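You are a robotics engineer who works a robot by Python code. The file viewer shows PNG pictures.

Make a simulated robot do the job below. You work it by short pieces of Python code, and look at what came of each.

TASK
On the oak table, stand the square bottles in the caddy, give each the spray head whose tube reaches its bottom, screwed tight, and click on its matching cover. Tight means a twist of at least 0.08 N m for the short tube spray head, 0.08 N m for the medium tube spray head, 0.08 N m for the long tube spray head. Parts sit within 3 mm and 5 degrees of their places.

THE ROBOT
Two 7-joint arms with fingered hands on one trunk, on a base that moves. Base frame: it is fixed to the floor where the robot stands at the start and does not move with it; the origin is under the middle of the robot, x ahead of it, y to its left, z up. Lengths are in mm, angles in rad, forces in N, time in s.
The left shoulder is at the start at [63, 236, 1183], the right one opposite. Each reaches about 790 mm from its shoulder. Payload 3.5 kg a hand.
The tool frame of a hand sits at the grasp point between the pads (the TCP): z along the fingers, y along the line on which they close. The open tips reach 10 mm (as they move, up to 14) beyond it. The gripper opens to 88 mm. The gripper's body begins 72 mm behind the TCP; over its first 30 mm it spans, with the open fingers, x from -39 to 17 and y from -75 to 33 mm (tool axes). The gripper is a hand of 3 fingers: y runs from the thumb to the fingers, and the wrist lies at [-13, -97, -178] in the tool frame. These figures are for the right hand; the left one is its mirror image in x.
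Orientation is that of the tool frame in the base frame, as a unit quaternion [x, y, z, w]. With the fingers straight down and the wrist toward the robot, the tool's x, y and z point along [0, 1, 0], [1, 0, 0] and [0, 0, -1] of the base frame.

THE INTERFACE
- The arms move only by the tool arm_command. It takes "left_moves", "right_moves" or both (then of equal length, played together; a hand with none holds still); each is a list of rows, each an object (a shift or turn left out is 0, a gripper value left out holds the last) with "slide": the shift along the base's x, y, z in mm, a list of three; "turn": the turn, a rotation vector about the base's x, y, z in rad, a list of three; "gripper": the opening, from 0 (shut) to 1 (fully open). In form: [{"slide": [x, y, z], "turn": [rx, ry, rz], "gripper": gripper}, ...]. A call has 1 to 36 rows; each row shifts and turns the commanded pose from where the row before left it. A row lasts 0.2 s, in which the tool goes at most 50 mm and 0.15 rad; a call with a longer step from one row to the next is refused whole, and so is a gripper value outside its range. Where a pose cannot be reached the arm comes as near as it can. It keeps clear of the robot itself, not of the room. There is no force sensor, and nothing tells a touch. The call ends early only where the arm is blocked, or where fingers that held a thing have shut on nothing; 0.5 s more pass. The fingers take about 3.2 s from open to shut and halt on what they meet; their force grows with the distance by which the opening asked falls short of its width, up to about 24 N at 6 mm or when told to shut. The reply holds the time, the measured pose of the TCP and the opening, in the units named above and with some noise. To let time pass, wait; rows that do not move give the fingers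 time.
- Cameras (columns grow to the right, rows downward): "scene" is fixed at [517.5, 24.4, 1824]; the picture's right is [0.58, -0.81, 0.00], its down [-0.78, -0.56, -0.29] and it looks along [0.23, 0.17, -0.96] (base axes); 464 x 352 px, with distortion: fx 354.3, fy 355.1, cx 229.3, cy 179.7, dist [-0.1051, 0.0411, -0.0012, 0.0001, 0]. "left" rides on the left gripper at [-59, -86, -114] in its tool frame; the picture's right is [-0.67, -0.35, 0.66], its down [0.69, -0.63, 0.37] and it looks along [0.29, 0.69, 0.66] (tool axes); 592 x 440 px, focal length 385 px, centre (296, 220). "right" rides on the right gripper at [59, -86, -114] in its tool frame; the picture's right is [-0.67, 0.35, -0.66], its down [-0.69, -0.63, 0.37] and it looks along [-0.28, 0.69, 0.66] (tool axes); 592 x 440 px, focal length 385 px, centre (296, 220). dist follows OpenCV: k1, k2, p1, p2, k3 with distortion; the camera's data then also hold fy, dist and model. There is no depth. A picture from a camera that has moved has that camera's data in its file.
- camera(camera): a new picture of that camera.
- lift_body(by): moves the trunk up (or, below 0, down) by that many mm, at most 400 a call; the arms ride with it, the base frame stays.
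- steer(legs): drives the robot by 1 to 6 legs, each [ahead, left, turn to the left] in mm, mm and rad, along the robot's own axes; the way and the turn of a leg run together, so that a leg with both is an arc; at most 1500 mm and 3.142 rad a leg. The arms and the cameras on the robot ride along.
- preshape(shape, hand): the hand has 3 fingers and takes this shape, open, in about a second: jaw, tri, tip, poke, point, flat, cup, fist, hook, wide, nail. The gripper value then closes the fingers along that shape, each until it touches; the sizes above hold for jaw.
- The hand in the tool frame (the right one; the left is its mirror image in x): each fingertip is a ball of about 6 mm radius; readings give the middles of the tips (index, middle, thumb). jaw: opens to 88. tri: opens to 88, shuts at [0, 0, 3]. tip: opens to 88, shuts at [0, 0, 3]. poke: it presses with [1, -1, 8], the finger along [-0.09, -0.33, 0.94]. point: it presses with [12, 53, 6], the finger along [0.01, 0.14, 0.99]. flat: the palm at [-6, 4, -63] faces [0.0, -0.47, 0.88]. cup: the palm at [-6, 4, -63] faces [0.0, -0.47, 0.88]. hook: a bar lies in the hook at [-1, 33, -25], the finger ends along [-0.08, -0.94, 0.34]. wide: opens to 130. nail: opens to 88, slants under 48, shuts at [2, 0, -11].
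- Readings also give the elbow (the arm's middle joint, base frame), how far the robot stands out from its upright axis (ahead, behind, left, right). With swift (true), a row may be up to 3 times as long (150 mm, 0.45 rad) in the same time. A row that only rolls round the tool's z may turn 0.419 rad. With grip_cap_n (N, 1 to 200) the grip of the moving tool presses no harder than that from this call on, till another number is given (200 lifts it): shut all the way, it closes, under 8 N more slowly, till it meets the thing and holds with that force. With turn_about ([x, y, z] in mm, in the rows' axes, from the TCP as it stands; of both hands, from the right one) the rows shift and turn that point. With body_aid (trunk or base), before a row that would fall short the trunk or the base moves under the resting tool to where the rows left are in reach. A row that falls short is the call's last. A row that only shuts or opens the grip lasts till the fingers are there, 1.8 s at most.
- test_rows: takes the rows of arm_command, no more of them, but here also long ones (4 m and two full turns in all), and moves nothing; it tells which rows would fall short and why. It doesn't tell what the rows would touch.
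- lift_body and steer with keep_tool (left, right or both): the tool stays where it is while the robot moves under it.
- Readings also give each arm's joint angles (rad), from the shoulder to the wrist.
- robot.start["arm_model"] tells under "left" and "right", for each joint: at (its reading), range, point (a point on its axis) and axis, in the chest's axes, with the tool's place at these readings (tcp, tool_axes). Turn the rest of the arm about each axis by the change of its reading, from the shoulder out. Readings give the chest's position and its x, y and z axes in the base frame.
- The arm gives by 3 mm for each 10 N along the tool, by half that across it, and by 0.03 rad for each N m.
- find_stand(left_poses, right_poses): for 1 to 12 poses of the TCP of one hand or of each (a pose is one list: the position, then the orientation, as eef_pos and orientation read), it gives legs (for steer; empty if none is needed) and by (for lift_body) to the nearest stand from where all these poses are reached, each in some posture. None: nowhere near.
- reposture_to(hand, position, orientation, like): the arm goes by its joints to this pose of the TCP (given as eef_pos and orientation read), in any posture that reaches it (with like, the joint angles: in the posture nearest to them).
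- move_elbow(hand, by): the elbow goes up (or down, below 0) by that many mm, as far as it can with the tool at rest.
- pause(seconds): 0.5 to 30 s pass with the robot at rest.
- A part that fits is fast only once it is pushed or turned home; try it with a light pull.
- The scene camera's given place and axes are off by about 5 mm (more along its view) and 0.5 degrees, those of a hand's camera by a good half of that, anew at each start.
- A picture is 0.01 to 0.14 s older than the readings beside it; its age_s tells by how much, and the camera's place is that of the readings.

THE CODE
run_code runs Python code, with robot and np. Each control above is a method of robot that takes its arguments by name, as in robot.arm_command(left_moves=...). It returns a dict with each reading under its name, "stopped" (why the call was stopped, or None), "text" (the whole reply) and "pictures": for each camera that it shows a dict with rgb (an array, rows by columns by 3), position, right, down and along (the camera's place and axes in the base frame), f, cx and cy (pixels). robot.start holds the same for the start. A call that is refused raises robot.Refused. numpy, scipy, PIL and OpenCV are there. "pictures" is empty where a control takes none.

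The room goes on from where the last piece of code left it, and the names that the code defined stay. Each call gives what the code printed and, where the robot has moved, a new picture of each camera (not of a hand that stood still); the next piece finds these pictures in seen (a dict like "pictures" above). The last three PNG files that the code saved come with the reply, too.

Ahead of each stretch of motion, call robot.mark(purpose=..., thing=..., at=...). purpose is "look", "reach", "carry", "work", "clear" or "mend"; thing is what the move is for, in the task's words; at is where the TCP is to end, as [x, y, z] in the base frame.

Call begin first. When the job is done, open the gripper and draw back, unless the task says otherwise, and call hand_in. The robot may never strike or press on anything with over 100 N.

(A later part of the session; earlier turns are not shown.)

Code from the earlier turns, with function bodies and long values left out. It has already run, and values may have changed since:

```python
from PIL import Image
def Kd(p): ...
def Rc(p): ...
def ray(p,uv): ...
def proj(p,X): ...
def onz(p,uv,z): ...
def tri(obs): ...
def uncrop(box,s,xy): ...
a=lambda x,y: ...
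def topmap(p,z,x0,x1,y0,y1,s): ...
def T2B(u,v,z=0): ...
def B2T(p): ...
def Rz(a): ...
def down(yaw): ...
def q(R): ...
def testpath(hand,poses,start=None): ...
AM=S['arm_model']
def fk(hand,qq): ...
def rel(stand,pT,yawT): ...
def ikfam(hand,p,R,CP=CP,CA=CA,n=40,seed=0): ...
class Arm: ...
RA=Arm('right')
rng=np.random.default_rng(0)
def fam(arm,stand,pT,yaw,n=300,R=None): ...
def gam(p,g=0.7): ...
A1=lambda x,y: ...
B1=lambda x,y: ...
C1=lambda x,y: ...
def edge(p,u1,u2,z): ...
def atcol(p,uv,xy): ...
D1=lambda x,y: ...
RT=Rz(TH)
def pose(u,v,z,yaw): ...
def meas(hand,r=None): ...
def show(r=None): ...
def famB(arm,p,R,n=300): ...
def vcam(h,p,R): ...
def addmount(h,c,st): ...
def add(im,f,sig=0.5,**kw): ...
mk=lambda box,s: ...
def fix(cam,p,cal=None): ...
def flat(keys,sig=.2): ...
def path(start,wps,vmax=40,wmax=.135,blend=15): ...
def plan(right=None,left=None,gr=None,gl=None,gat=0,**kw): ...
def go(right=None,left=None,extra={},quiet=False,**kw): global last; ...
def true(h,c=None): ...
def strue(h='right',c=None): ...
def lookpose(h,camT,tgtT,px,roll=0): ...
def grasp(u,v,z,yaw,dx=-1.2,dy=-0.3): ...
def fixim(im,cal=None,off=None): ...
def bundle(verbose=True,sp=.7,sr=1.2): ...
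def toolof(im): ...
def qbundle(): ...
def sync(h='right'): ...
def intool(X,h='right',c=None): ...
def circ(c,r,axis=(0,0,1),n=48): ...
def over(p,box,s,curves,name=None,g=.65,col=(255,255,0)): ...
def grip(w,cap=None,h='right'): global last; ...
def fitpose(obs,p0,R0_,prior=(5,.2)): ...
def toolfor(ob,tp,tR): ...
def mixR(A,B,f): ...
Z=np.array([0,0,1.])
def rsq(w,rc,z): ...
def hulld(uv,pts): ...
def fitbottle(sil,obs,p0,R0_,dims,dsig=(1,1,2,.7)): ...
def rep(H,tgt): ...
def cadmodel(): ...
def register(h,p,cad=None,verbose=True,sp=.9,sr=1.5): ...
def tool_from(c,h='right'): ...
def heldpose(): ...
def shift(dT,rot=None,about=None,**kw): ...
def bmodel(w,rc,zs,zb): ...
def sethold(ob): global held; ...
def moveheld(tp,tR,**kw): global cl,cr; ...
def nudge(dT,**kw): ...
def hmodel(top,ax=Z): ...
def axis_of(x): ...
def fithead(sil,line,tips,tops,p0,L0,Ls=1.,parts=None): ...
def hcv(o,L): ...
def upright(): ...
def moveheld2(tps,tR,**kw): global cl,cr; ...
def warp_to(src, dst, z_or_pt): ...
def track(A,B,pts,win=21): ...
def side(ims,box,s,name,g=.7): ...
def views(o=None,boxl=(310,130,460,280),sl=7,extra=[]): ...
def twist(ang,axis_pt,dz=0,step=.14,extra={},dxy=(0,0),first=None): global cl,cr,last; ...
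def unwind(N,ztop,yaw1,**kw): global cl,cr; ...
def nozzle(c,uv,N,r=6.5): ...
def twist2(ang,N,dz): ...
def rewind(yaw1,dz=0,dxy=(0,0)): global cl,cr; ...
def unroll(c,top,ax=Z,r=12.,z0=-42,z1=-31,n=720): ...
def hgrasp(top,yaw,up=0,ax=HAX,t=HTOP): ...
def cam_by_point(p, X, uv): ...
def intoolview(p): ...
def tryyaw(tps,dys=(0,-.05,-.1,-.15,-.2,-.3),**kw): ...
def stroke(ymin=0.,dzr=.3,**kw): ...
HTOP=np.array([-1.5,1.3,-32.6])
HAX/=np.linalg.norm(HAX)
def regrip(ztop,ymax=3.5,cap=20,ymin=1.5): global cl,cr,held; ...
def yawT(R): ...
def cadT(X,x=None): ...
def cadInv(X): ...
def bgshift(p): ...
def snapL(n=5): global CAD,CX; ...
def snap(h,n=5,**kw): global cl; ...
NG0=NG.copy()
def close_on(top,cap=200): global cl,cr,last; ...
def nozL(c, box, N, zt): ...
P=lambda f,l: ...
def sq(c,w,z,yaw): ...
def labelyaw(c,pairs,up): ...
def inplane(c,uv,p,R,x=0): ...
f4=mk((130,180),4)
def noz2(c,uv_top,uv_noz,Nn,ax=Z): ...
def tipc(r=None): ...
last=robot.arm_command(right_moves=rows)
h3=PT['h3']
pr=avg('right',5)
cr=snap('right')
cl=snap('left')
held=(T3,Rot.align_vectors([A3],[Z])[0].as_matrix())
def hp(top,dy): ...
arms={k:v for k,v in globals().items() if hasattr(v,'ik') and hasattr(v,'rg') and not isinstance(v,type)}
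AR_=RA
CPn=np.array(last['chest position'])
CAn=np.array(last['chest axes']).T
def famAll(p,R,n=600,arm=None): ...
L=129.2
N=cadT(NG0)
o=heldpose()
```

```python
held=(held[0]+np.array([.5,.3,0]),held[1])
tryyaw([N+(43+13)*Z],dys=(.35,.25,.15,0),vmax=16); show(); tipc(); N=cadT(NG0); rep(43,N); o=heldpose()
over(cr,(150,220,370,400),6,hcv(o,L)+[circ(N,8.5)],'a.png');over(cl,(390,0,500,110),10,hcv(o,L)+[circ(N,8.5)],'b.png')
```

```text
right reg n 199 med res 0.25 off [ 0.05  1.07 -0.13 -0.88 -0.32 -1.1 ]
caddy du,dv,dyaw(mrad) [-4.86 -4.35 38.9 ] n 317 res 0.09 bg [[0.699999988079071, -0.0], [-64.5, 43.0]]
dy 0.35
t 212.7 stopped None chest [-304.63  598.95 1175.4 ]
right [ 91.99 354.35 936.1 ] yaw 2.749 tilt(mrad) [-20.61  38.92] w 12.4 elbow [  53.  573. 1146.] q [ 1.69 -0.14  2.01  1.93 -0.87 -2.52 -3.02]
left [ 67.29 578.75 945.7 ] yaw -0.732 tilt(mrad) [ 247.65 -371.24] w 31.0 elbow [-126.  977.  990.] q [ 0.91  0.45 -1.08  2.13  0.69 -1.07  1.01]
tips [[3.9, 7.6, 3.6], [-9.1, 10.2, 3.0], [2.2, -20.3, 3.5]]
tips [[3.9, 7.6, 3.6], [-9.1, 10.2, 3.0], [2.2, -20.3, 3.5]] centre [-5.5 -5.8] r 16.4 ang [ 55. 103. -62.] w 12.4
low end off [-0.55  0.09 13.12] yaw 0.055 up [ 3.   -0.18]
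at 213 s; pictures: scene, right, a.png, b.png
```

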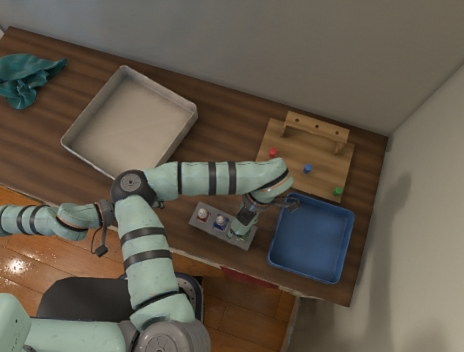

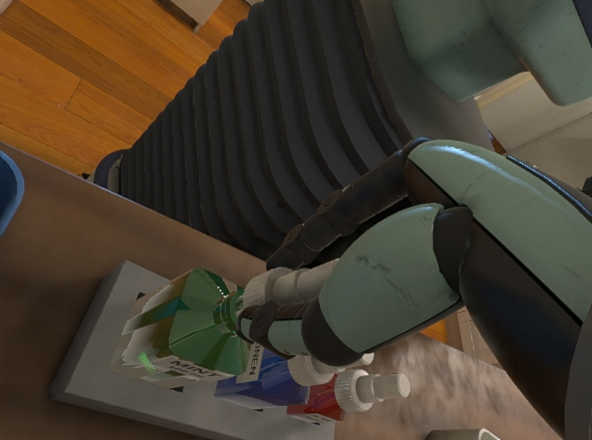

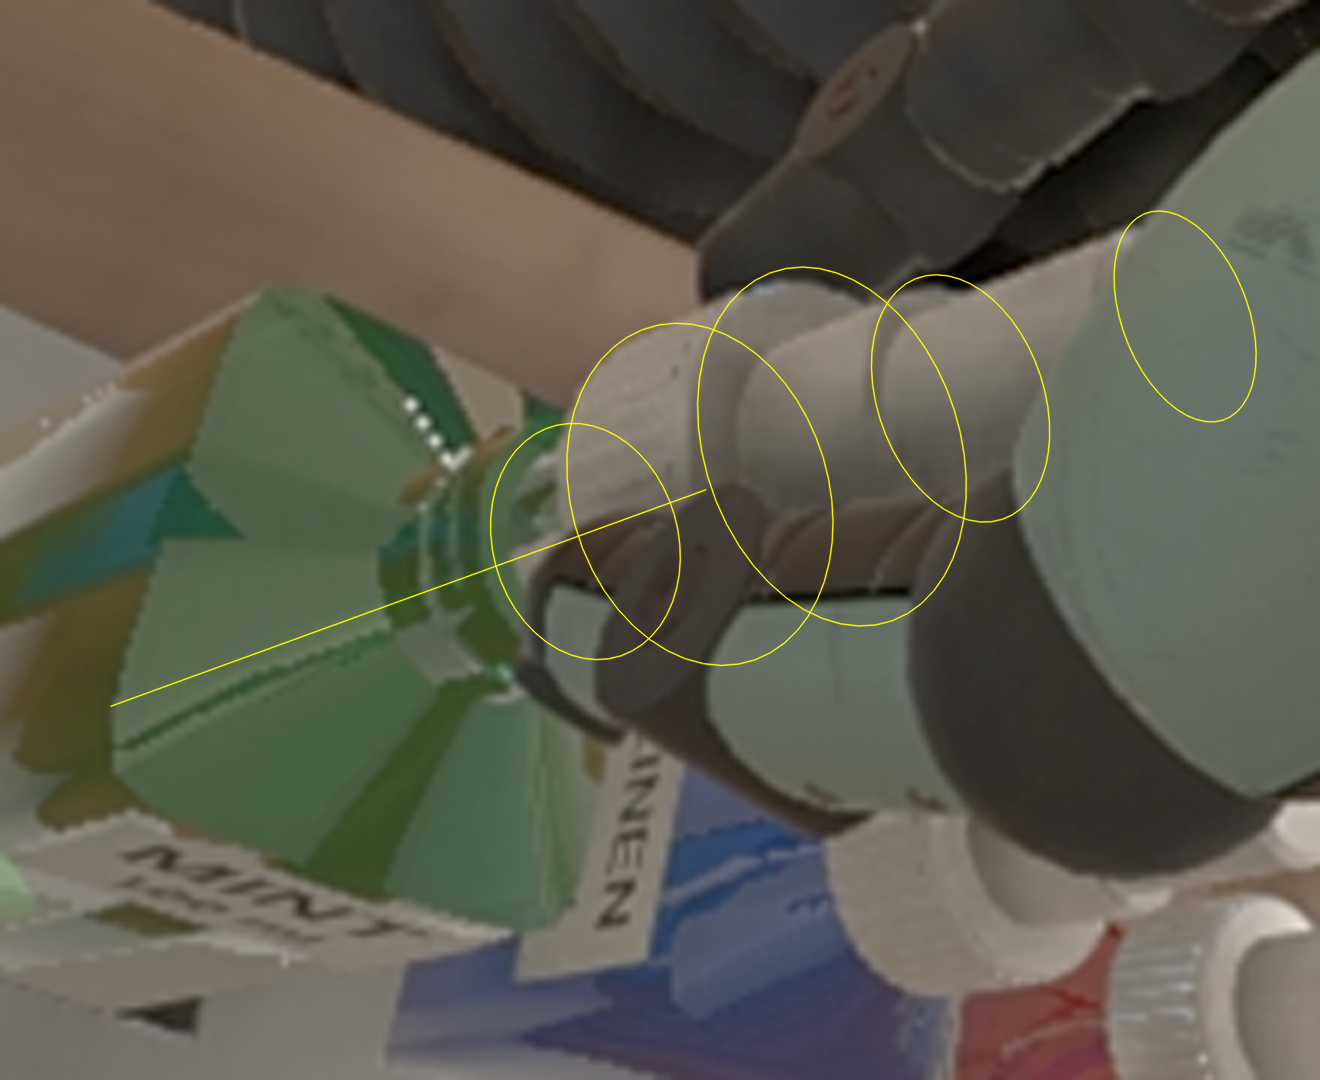

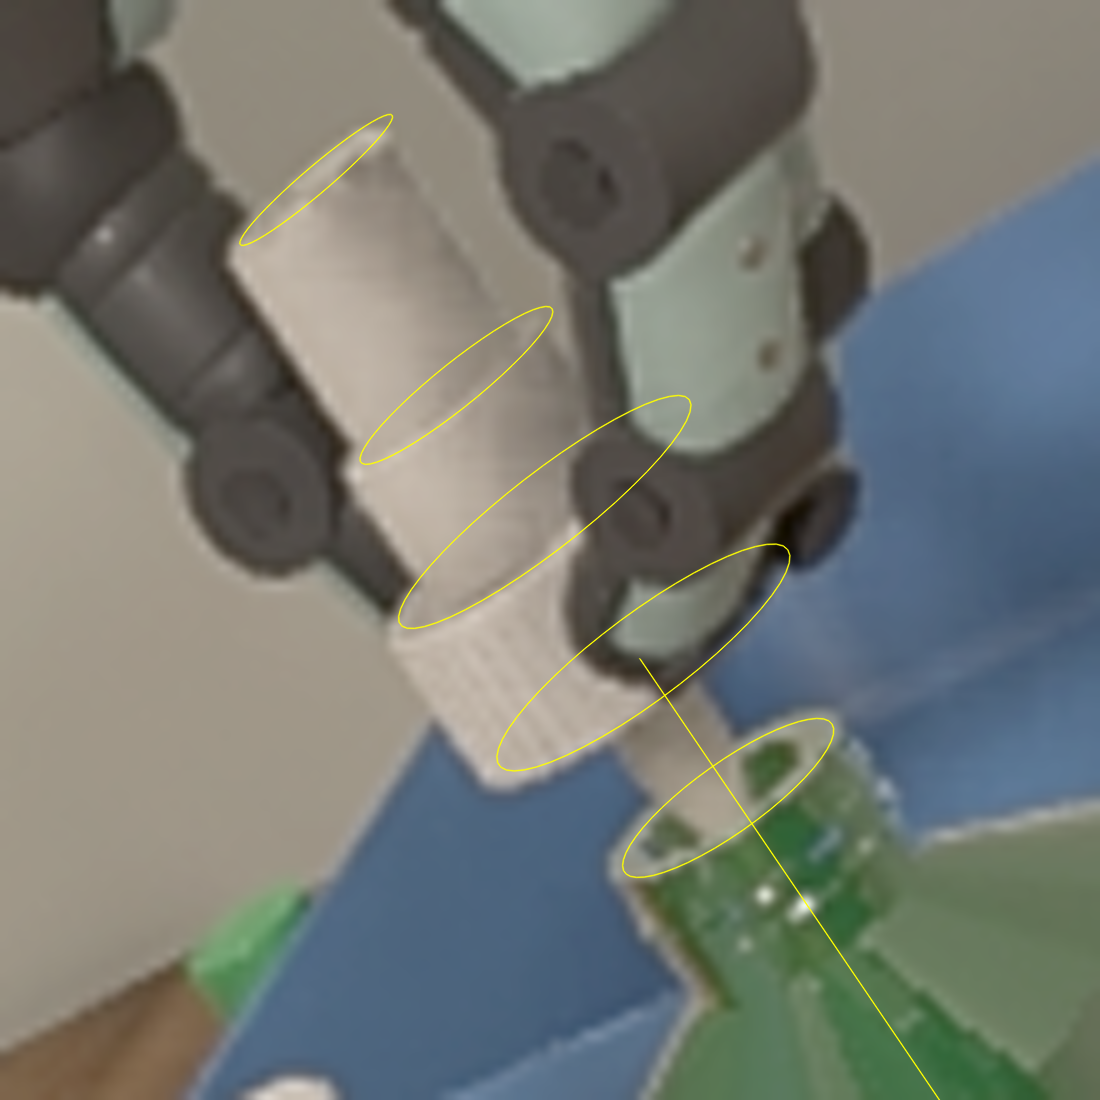

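```python
f9=mk((150,220),6);f10=mk((390,0),10)
ob=fithead([(cr,'col',P(f9,[(560,440),(585,370),(630,337),(720,300),(790,281),(562,490)])),(cr,'btn',P(f9,[(1000,282),(1100,240)])),(cl,'btn',P(f10,[(240,280),(335,425),(405,155),(500,280)])),(cl,'col',P(f10,[(388,645),(435,718),(490,787),(560,778),(610,752)]))],[(cl,P(f10,[(660,718),(705,790)]))],[],[(cl,f10(307,188))],o[0],L)
sethold(ob); print(held[0],held[1][:,2]); N=N+RT@np.array([.2,.2,0]); rep(43,N)
tryyaw([N+(43+4)*Z,N+(43-8.5)*Z],dys=(-.08,-.15),vmax=7); show(); tipc(); rep(43,N); o=heldpose()
over(cr,(150,220,370,400),6,hcv(o,L)[:4]+[circ(N,8.5)],'a.png');over(cl,(400,10,510,130),9,hcv(o,L)[:4]+[circ(N,8.5)],'b.png')
```

```text
top [ 95.87 355.33 967.97] collar bottom [ 97.73 352.28 925.12] tip [101.48 346.17 839.22] tilt [-43.57  71.12] L 129.2 sd [0.66 0.58 0.16] [16.4  24.77] 
res [ 0.1  0.7  0.7  0.5 -0.  -0.6  0.1  0.4  0.3  0.7 -0.5  0.6  0.5  0.8  0.6  0.6  0.4  0.2  0.5  0.5  0.9]
[ -4.86  -2.74 -32.4 ] [-0.08  0.1  -0.99]
low end off [ 0.73 -0.79 12.82] yaw -0.292 up [-43.42  70.87]
right reg n 216 med res 0.29 off [ 0.77  1.5   0.1  -0.89 -0.3  -1.08]
caddy du,dv,dyaw(mrad) [-4.73 -3.83 39.56] n 320 res 0.09 bg [[0.4000000059604645, 0.0], [-2.9000000953674316, -10.399999618530273]]
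dy -0.08
t 214.2 stopped None chest [-304.29  598.01 1175.8 ]
right [ 91.76 353.58 918.  ] yaw 2.672 tilt(mrad) [-47.63 112.07] w 12.8 elbow [  78.  551. 1165.] q [ 1.72 -0.03  2.15  1.87 -0.95 -2.44 -3.02]
left [ 66.79 578.48 946.  ] yaw -0.734 tilt(mrad) [ 249.68 -372.8 ] w 31.0 elbow [-128.  972.  988.] q [ 0.91  0.45 -1.08  2.13  0.69 -1.08  1.01]
tips [[3.9, 7.6, 3.6], [-10.4, 10.9, 3.3], [-0.4, -18.8, 1.8]]
tips [[3.9, 7.6, 3.6], [-10.4, 10.9, 3.3], [-0.4, -18.8, 1.8]] centre [-6.4 -4.3] r 15.7 ang [ 49. 105. -68.] w 12.8
low end off [ 1.16  0.05 -6.18] yaw -0.376 up [-4.71  0.78]
at 214 s; pictures: scene, right, a.png, b.png
```

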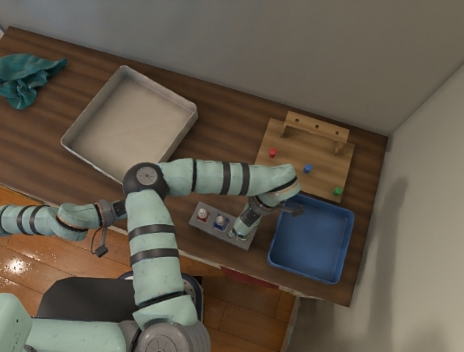

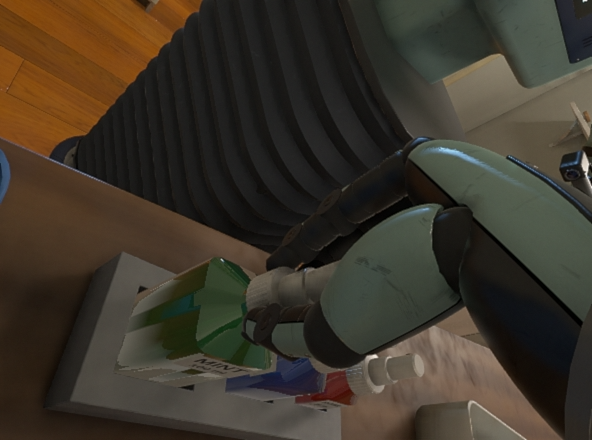

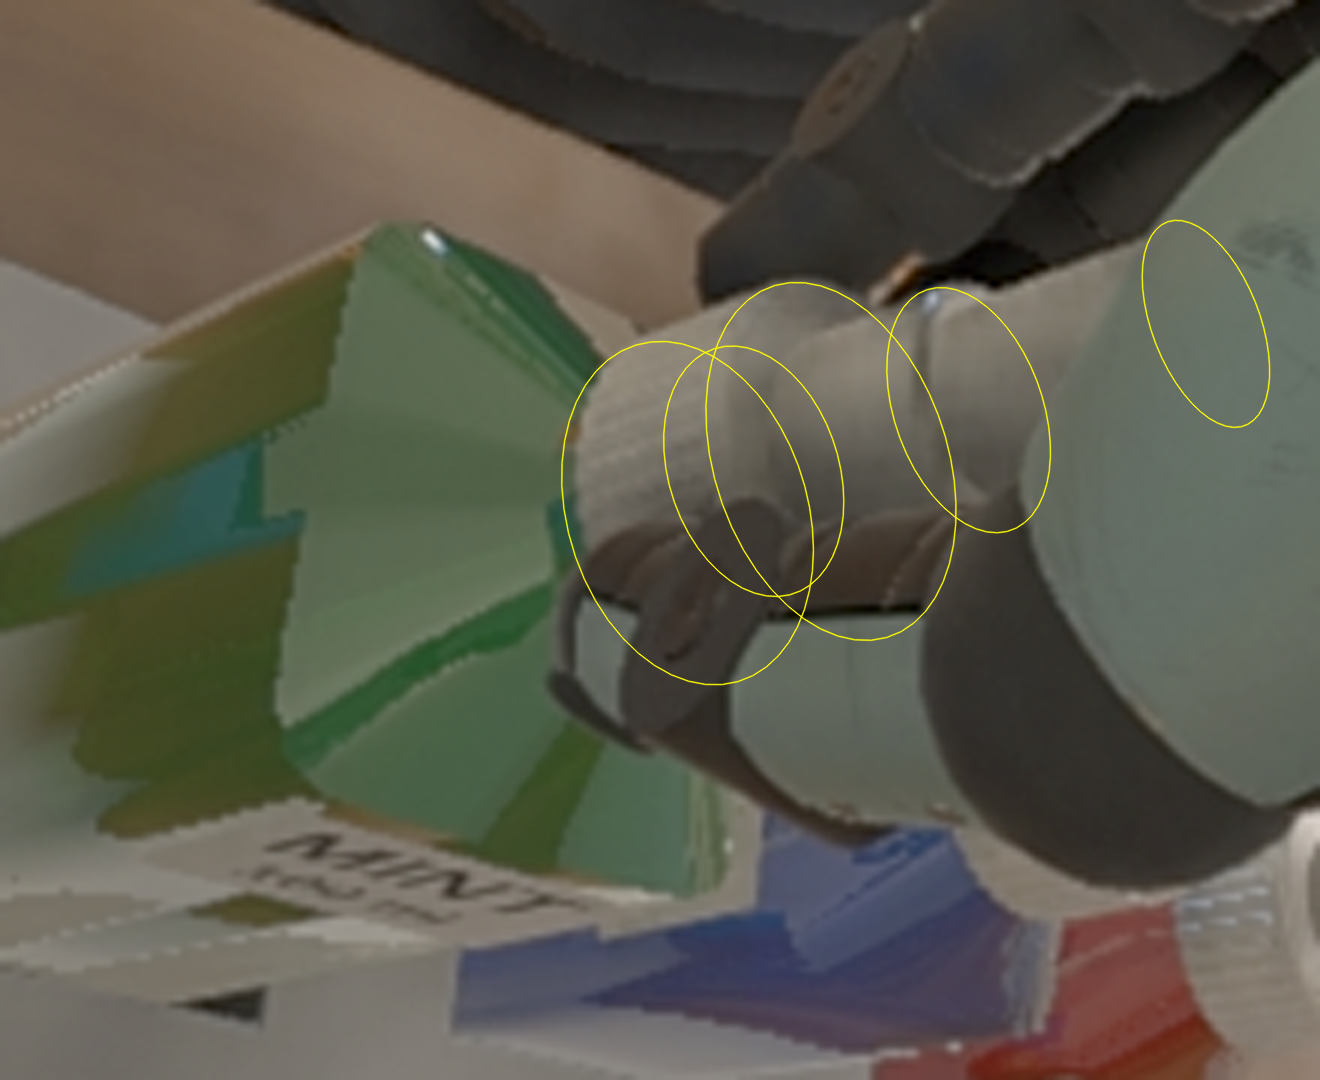

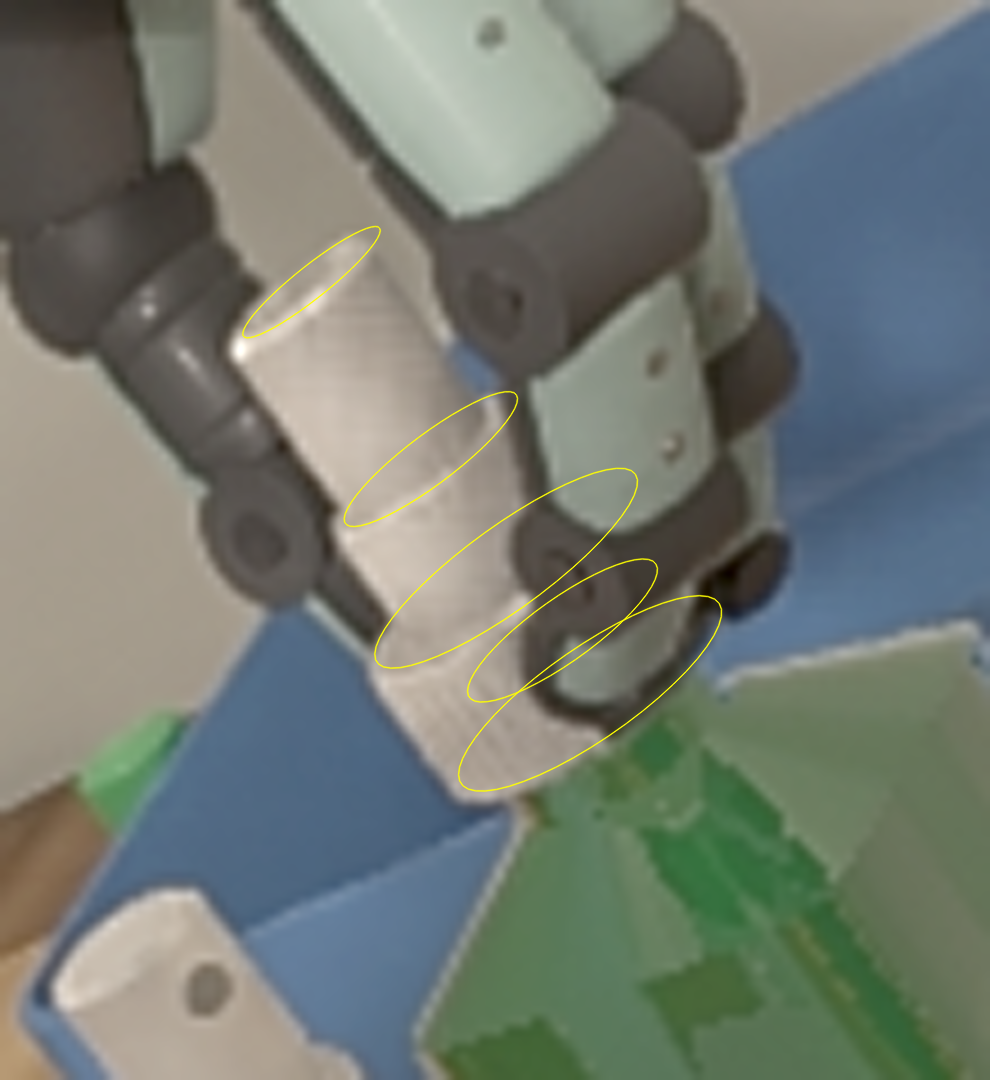

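```python
nz0=nozzle(cam_by_point(pr,h3,(259.7,294.2)),f4(460,512),h3)[0]; print('nozzle at rack',nz0,'now about',nz0+2.672-.1)
robot.mark(purpose='work',thing='long tube spray head',at=[float(N[0]),float(N[1]),913.])
held=(held[0]+np.array([-1.,0,0]),held[1])
stroke(ymin=1.65,dzr=.4); tipc(); o=heldpose(); GL=[(cr,cl,last)]
tg=np.r_[N[:2],948.6]
over(cr,(150,220,370,400),6,hmodel(tg),'a.png');over(cl,(400,10,530,140),8,hmodel(tg),'b.png')
```

```text
nozzle at rack 3.1 now about 5.672000000000001
t 216.5 stopped None chest [-304.18  597.66 1175.8 ]
right [ 92.82 357.44 917.2 ] yaw 1.653 tilt(mrad) [70.7  96.76] w 11.7 elbow [ 102.  496. 1233.] q [ 1.89  0.26  2.39  2.14 -0.72 -2.24 -2.56]
left [ 67.05 578.3  945.9 ] yaw -0.731 tilt(mrad) [ 250.29 -372.56] w 31.0 elbow [-128.  972.  988.] q [ 0.91  0.45 -1.08  2.13  0.69 -1.08  1.01]
tips [[5.2, 7.8, 4.0], [-9.4, 9.9, 4.6], [2.5, -19.1, 2.7]]
right reg n 279 med res 0.16 off [ 1.47  0.18  0.19  0.37 -1.1  -2.22]
caddy du,dv,dyaw(mrad) [-4.8  -3.8  39.68] n 319 res 0.09 bg [[0.30000001192092896, 0.0]]
tool [ 94.07 359.2  916.03] wanted [ 93.63 359.02 916.43]
turned -1.021074801209418
low end off [ 0.98  0.43 -6.89] yaw -1.392 up [-3.8   7.14]
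tips [[5.2, 7.8, 4.0], [-9.4, 9.9, 4.6], [2.5, -19.1, 2.7]] centre [-4.1 -4.9] r 15.7 ang [ 54. 110. -65.] w 11.7
at 216 s; pictures: scene, right, a.png, b.png
```

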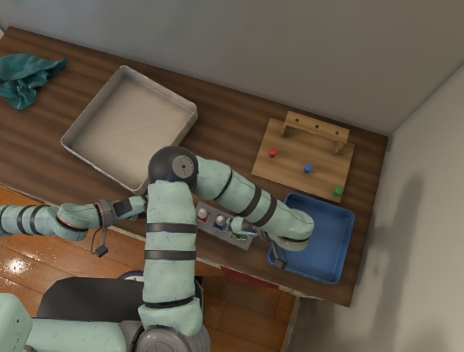

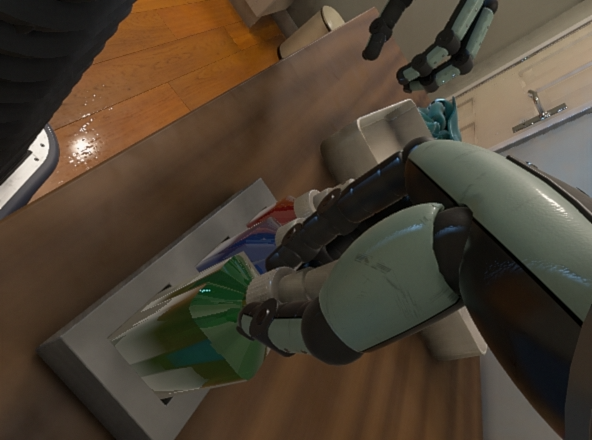

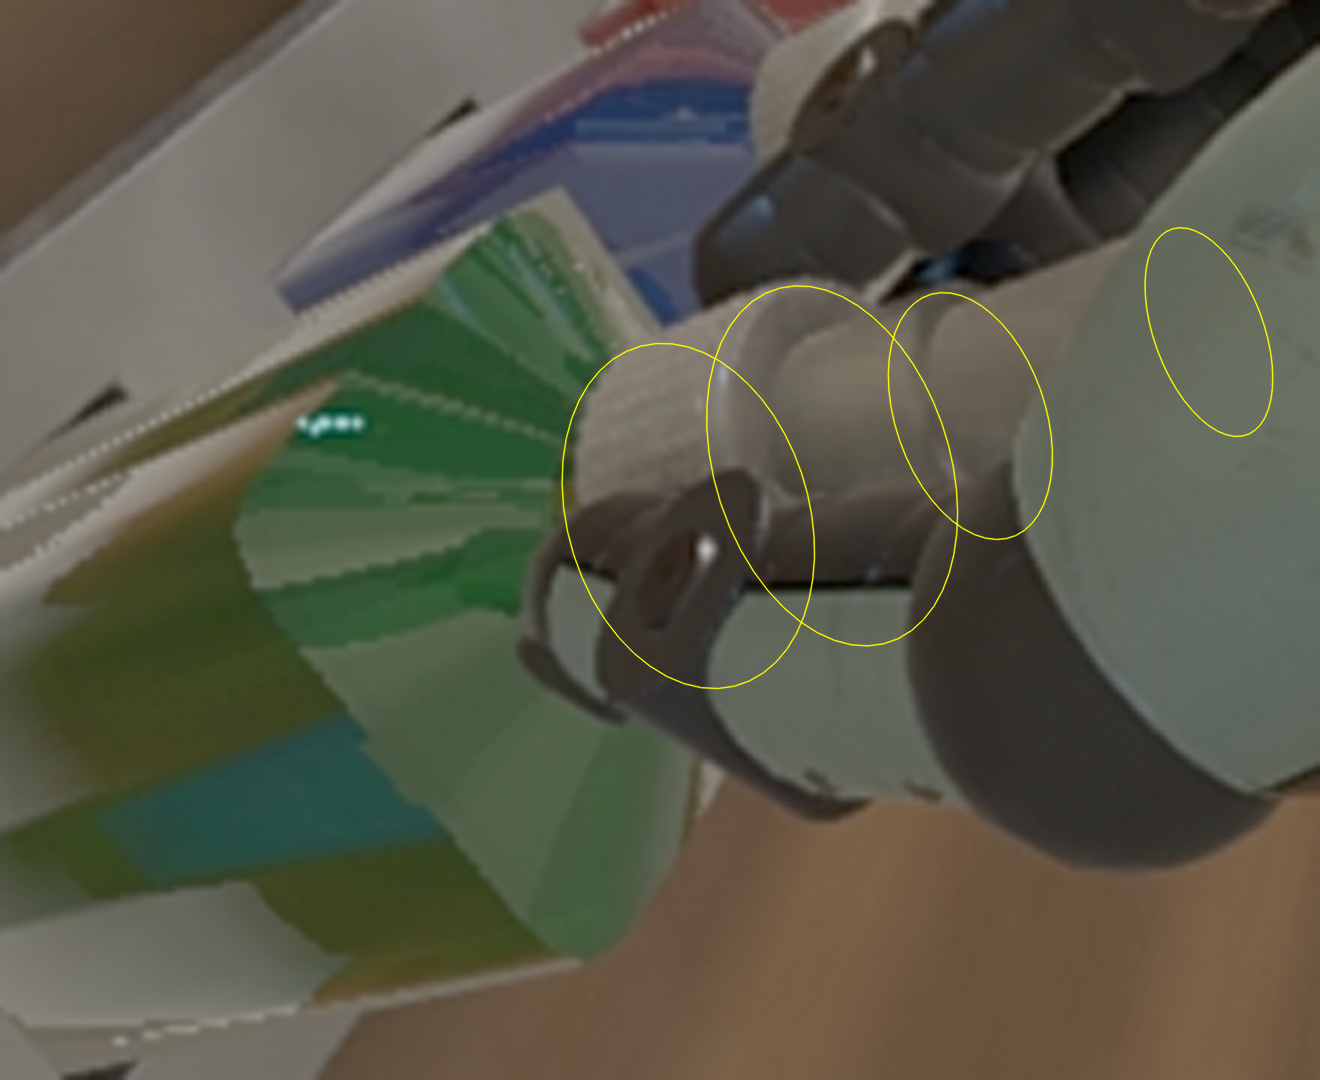

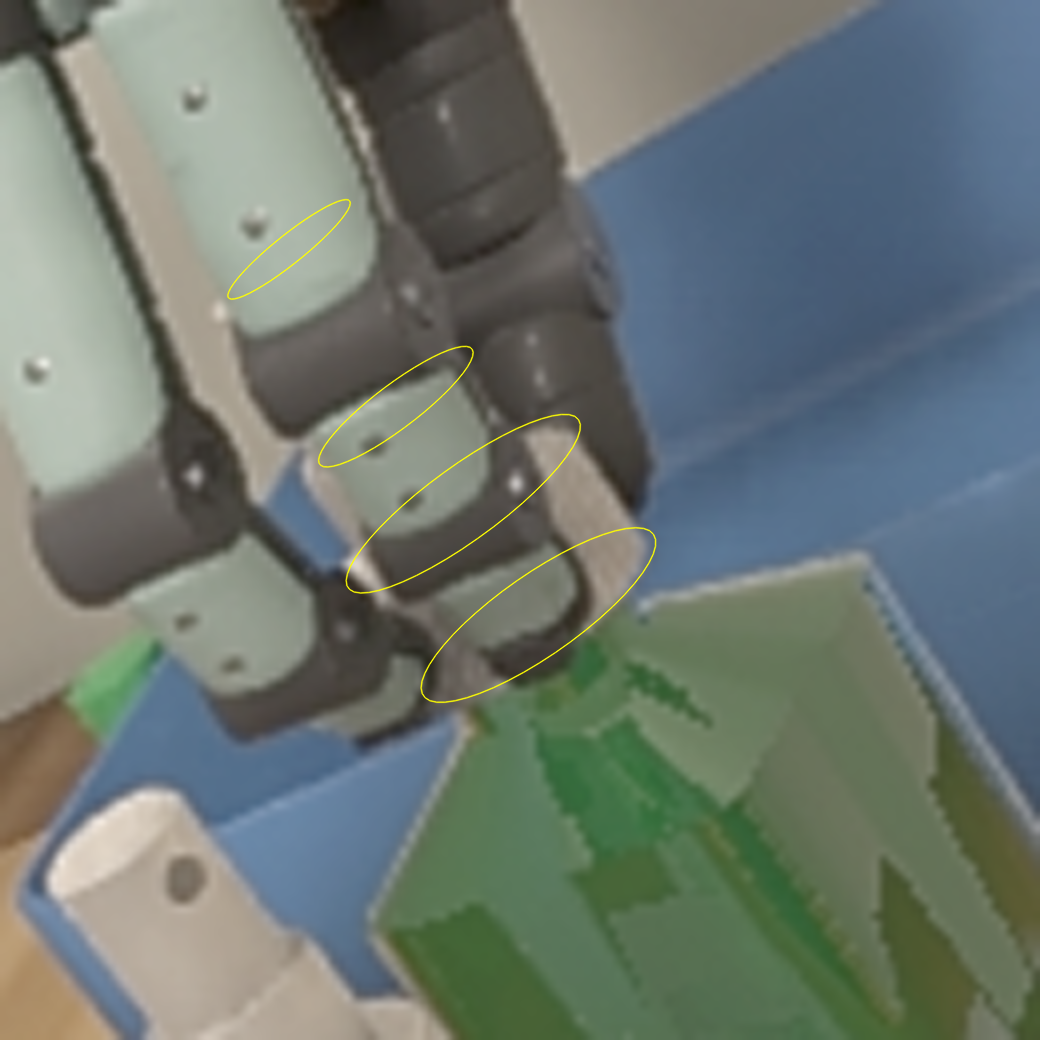

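```python
def q4at(p,R):
    Q=np.array(last['right_joint angles'])+rng.normal(0,.4,(40,7)); Q,E=RA.ik(p,R,np.clip(Q,RA.rg[:,0],RA.rg[:,1]),CP=np.array(last['chest position']),CA=np.array(last['chest axes']).T)
    return round(float(np.median(Q[:,3])),2) if len(Q) else None
N=cadT(NG0)+RT@np.array([.6,.5,0])
p,R=tool_from(cr); y0=yawT(R); tab={round(y,1):q4at(N+Rz(y-y0)@(p-N),Rz(y-y0)@R) for y in (1.65,1.1,1.,.9,.8,.7,.6)}; print(tab)
ym=min(y for y,v in tab.items() if v and v<=2.46)
stroke(ymin=ym,dzr=.45); tipc(); GL.append((cr,cl,last))
tg=np.r_[N[:2],948.1]
over(cr,(150,220,370,400),6,hmodel(tg),'a.png');over(cl,(400,10,530,140),8,hmodel(tg),'b.png')
print({round(y,1):q4at(*hgrasp(tg,y,0,HAX,HTOP)) for y in (.9,.8,.7,.6,.5)})
```

```text
{1.6: 2.13, 1.1: 2.34, 1.0: 2.37, 0.9: 2.41, 0.8: 2.45, 0.7: 2.48, 0.6: 2.51}
t 218.6 stopped None chest [-304.77  597.11 1175.7 ]
right [ 98.45 359.81 915.5 ] yaw 0.799 tilt(mrad) [120.83  11.96] w 11.8 elbow [  96.  487. 1267.] q [ 1.99  0.32  2.56  2.45 -0.31 -1.99 -2.31]
left [ 67.13 578.59 945.7 ] yaw -0.732 tilt(mrad) [ 248.05 -372.96] w 31.0 elbow [-125.  974.  991.] q [ 0.91  0.45 -1.08  2.13  0.69 -1.07  1.01]
tips [[5.6, 6.8, 3.8], [-10.1, 10.5, 4.7], [0.0, -18.7, 3.1]]
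right reg n 306 med res 0.21 off [ 1.2  -0.65  1.2   0.95 -0.84 -2.21]
caddy du,dv,dyaw(mrad) [-4.75 -4.35 39.43] n 320 res 0.10 bg [[0.4000000059604645, -0.10000000149011612], [-2.200000047683716, 0.5]]
tool [ 98.69 360.18 915.89] wanted [ 99.36 360.45 915.65]
turned -0.8550634744542611
low end off [-0.55 -0.43 -7.03] yaw -2.246 up [1.98 6.73]
tips [[5.6, 6.8, 3.8], [-10.1, 10.5, 4.7], [0.0, -18.7, 3.1]] centre [-5.3 -4.2] r 15.5 ang [ 45. 108. -70.] w 11.8
{0.9: 2.38, 0.8: 2.41, 0.7: 2.45, 0.6: 2.48, 0.5: 2.51}
at 219 s; pictures: scene, right, a.png, b.png
```

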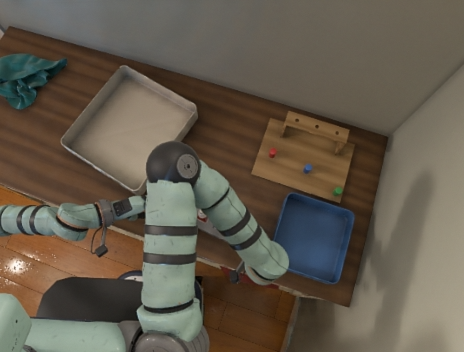

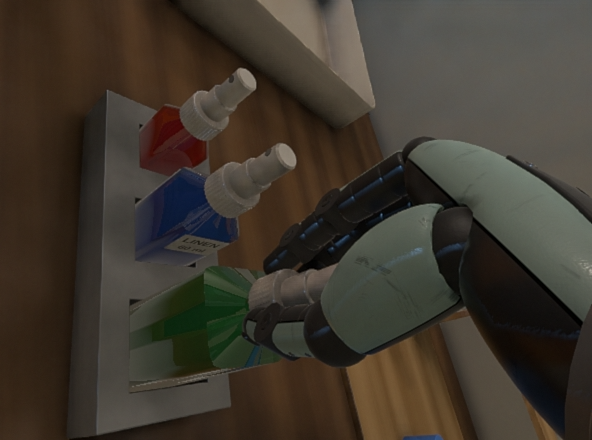

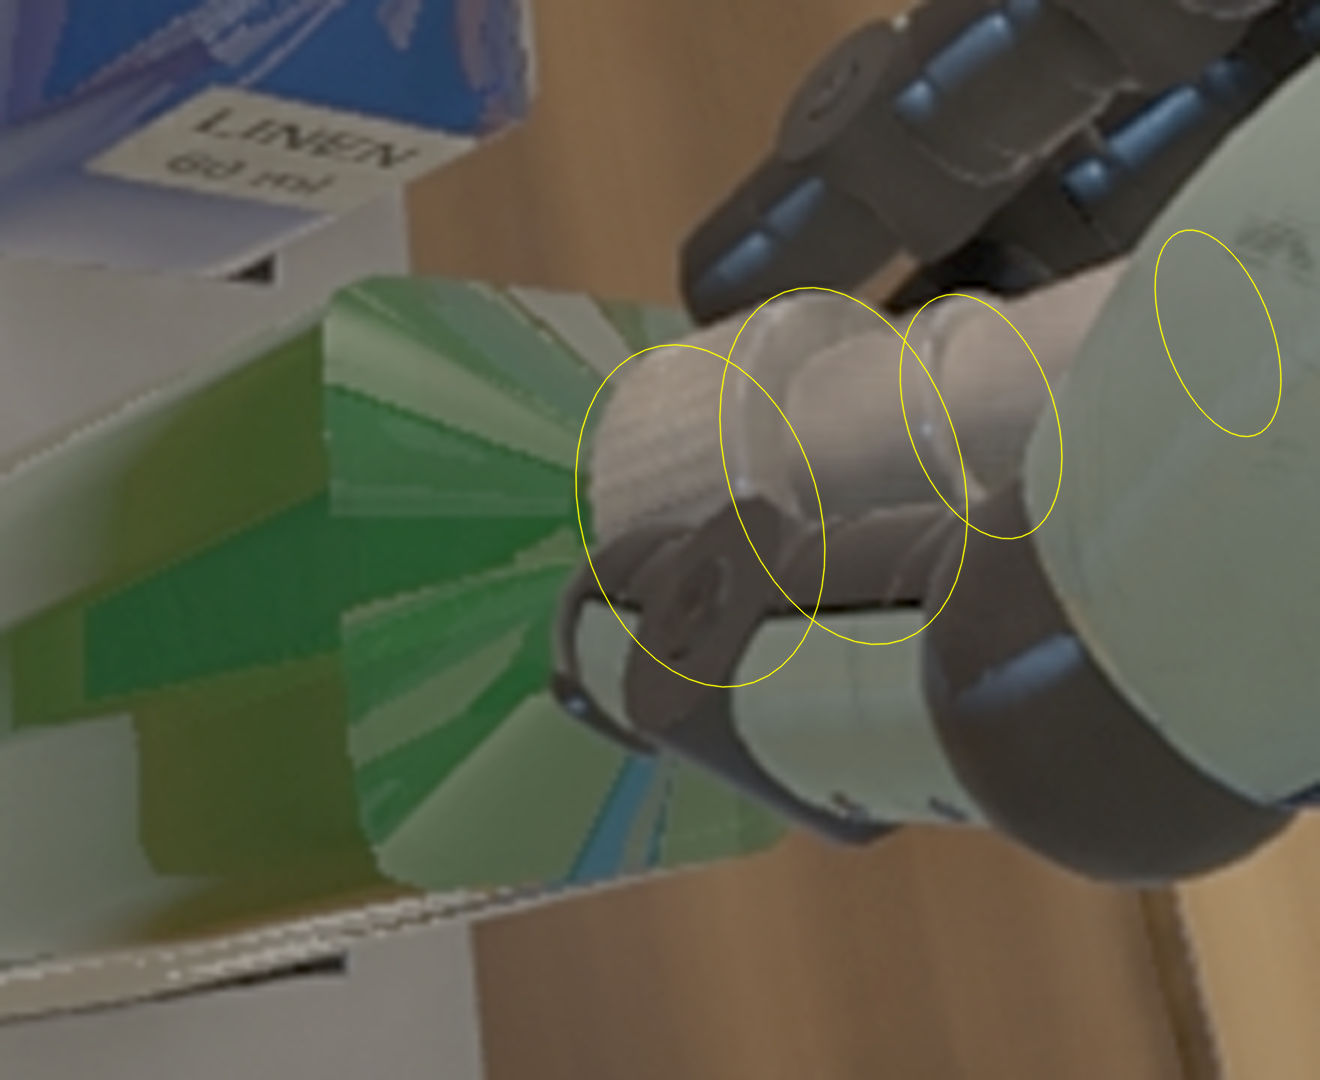

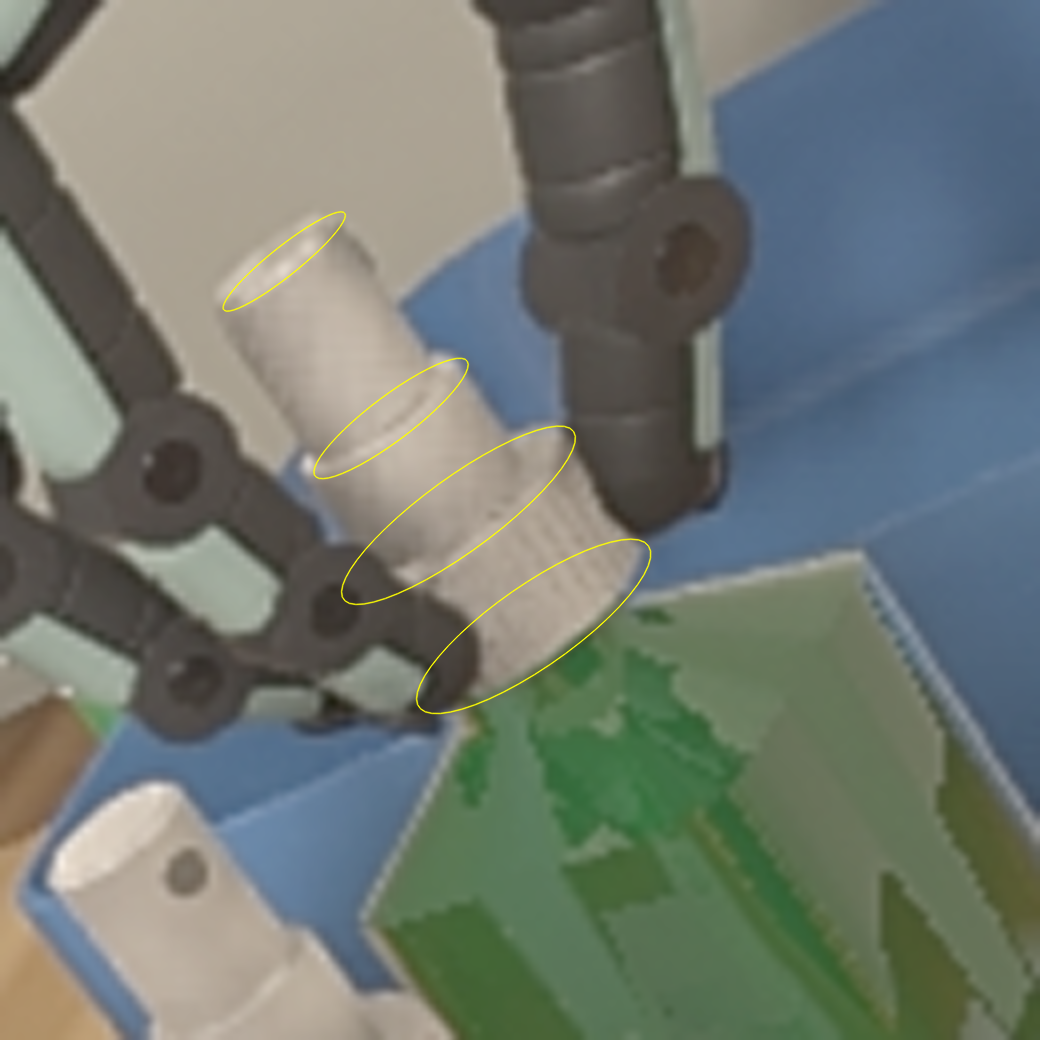

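```python
f11=mk((400,10),8)
ob=fithead([(cr,'col',P(f9,[(590,470),(600,405),(640,358),(720,320),(810,290),(595,530)])),(cr,'btn',P(f9,[(1020,296),(1100,264)])),(cl,'btn',P(f11,[(222,318),(295,432),(385,295),(420,350)])),(cl,'col',P(f11,[(560,426),(595,490),(648,560),(600,620),(540,662),(490,692)]))],[],[],[(cl,f11(278,255))],tg,L)
print(B2T(N))
Image.fromarray(np.hstack([over(c[1],(420,30,495,115),10,[]) for c in GL])).save('b.png')
```

```text
top [ 98.32 353.59 948.48] collar bottom [ 98.73 353.76 905.48] tip [ 99.57 354.1  819.28] tilt [-9.71 -3.97] L 129.2 sd [0.17 0.13 0.12] [6.42 4.81] 
res [-0.2  0.5 -0.1  0.1 -0.4 -0.1 -0.1  0.2 -0.5 -0.1 -0.9 -1.   0.7 -0.8  1.   0.4 -0.2 -0.2 -0.4  0.7]
[ 97.52 353.92 912.3 ]
at 219 s; pictures: b.png
```

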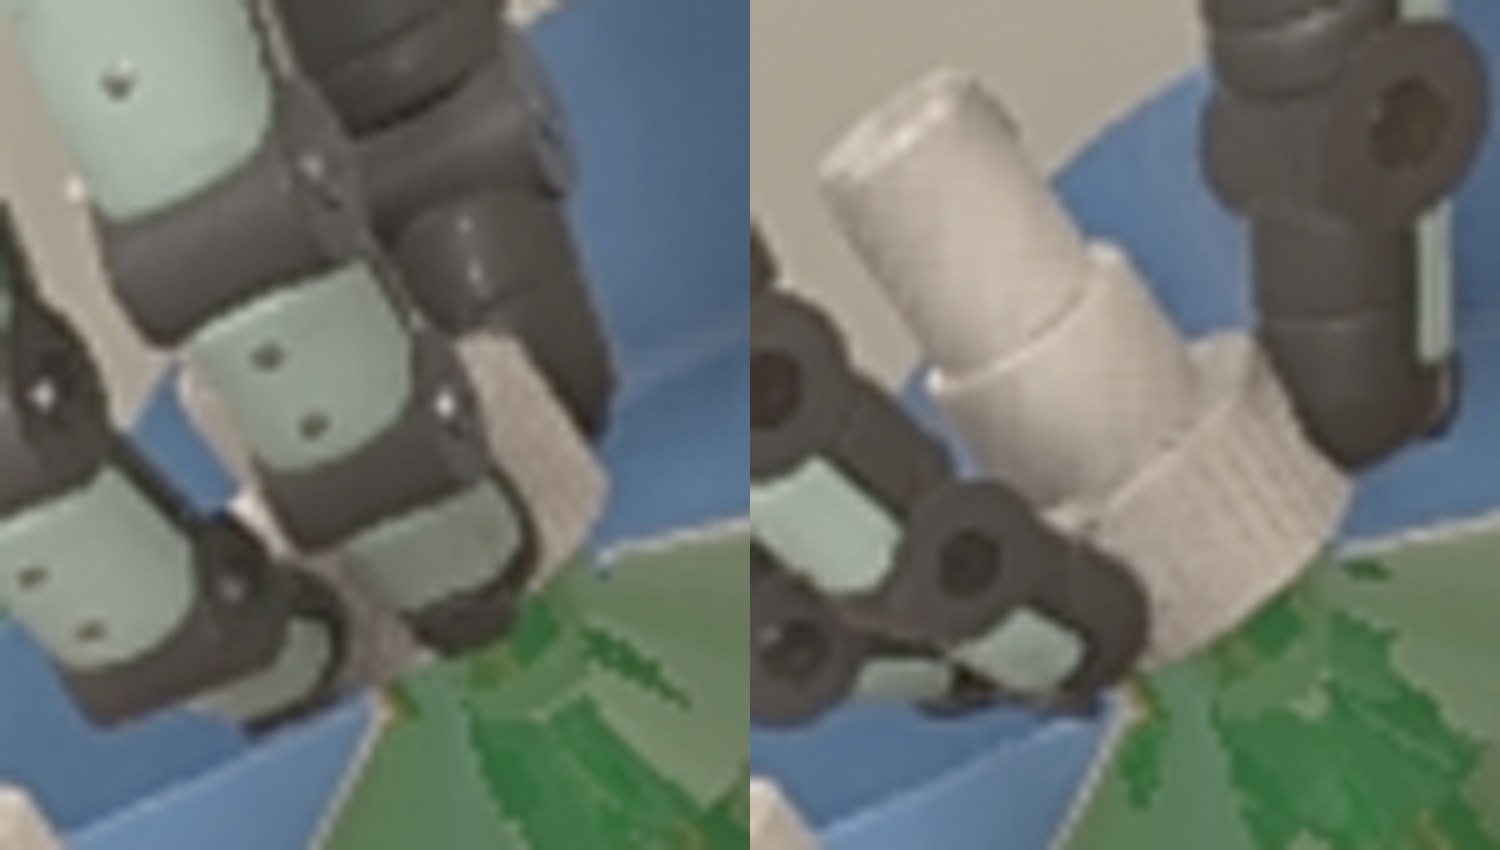

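```python
NG0=cadInv(np.r_[T2B(98.3,353.8,0)[:2],912.3]); N=cadT(NG0); print(B2T(N))
print(regrip(948.0,ymax=2.7,ymin=2.2)); GL.append((cr,cl,last))
tg=np.r_[N[:2],948.3]
over(cr,(150,200,390,400),5,hmodel(tg),'a.png');over(cl,(400,10,530,140),8,hmodel(tg),'b.png')
```

```text
[ 98.3 353.8 912.3]
t 219.9 stopped None chest [-304.51  596.93 1175.7 ]
right [ 98.29 359.97 916.6 ] yaw 0.801 tilt(mrad) [123.56  12.78] w 35.7 elbow [  96.  487. 1267.] q [ 1.99  0.32  2.56  2.45 -0.31 -1.99 -2.31]
left [ 67.2  578.46 945.9 ] yaw -0.729 tilt(mrad) [ 250.49 -372.16] w 31.0 elbow [-125.  974.  991.] q [ 0.91  0.45 -1.08  2.13  0.69 -1.07  1.01]
tips [[5.7, 23.1, 3.8], [-10.1, 24.4, 2.3], [-0.1, -25.5, 3.7]]
right reg n 301 med res 0.20 off [ 0.43  0.54  0.85  0.19 -1.8  -3.54]
t 223.3 stopped None chest [-304.92  597.99 1176.3 ]
right [ 95.8  352.78 915.5 ] yaw 2.704 tilt(mrad) [-41.44  53.74] w 34.4 elbow [  69.  562. 1158.] q [ 1.7  -0.08  2.11  1.87 -0.94 -2.42 -3.01]
left [ 67.04 578.62 945.7 ] yaw -0.731 tilt(mrad) [ 250.29 -372.56] w 31.0 elbow [-125.  974.  991.] q [ 0.91  0.45 -1.09  2.13  0.69 -1.07  1.01]
tips [[5.7, 23.1, 3.8], [-10.1, 24.4, 2.3], [-0.5, -23.9, 3.3]]
right reg n 230 med res 0.25 off [-0.14  0.8   0.04 -0.92 -0.6  -0.56]
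caddy du,dv,dyaw(mrad) [-4.72 -4.26 39.09] n 319 res 0.10 bg [[0.6000000238418579, -0.0], [-2.799999952316284, -11.300000190734863]]
top in tool [ -2.4    0.32 -32.63]
[-0.9  -0.98 -0.03]
at 223 s; pictures: scene, right, a.png, b.png
```

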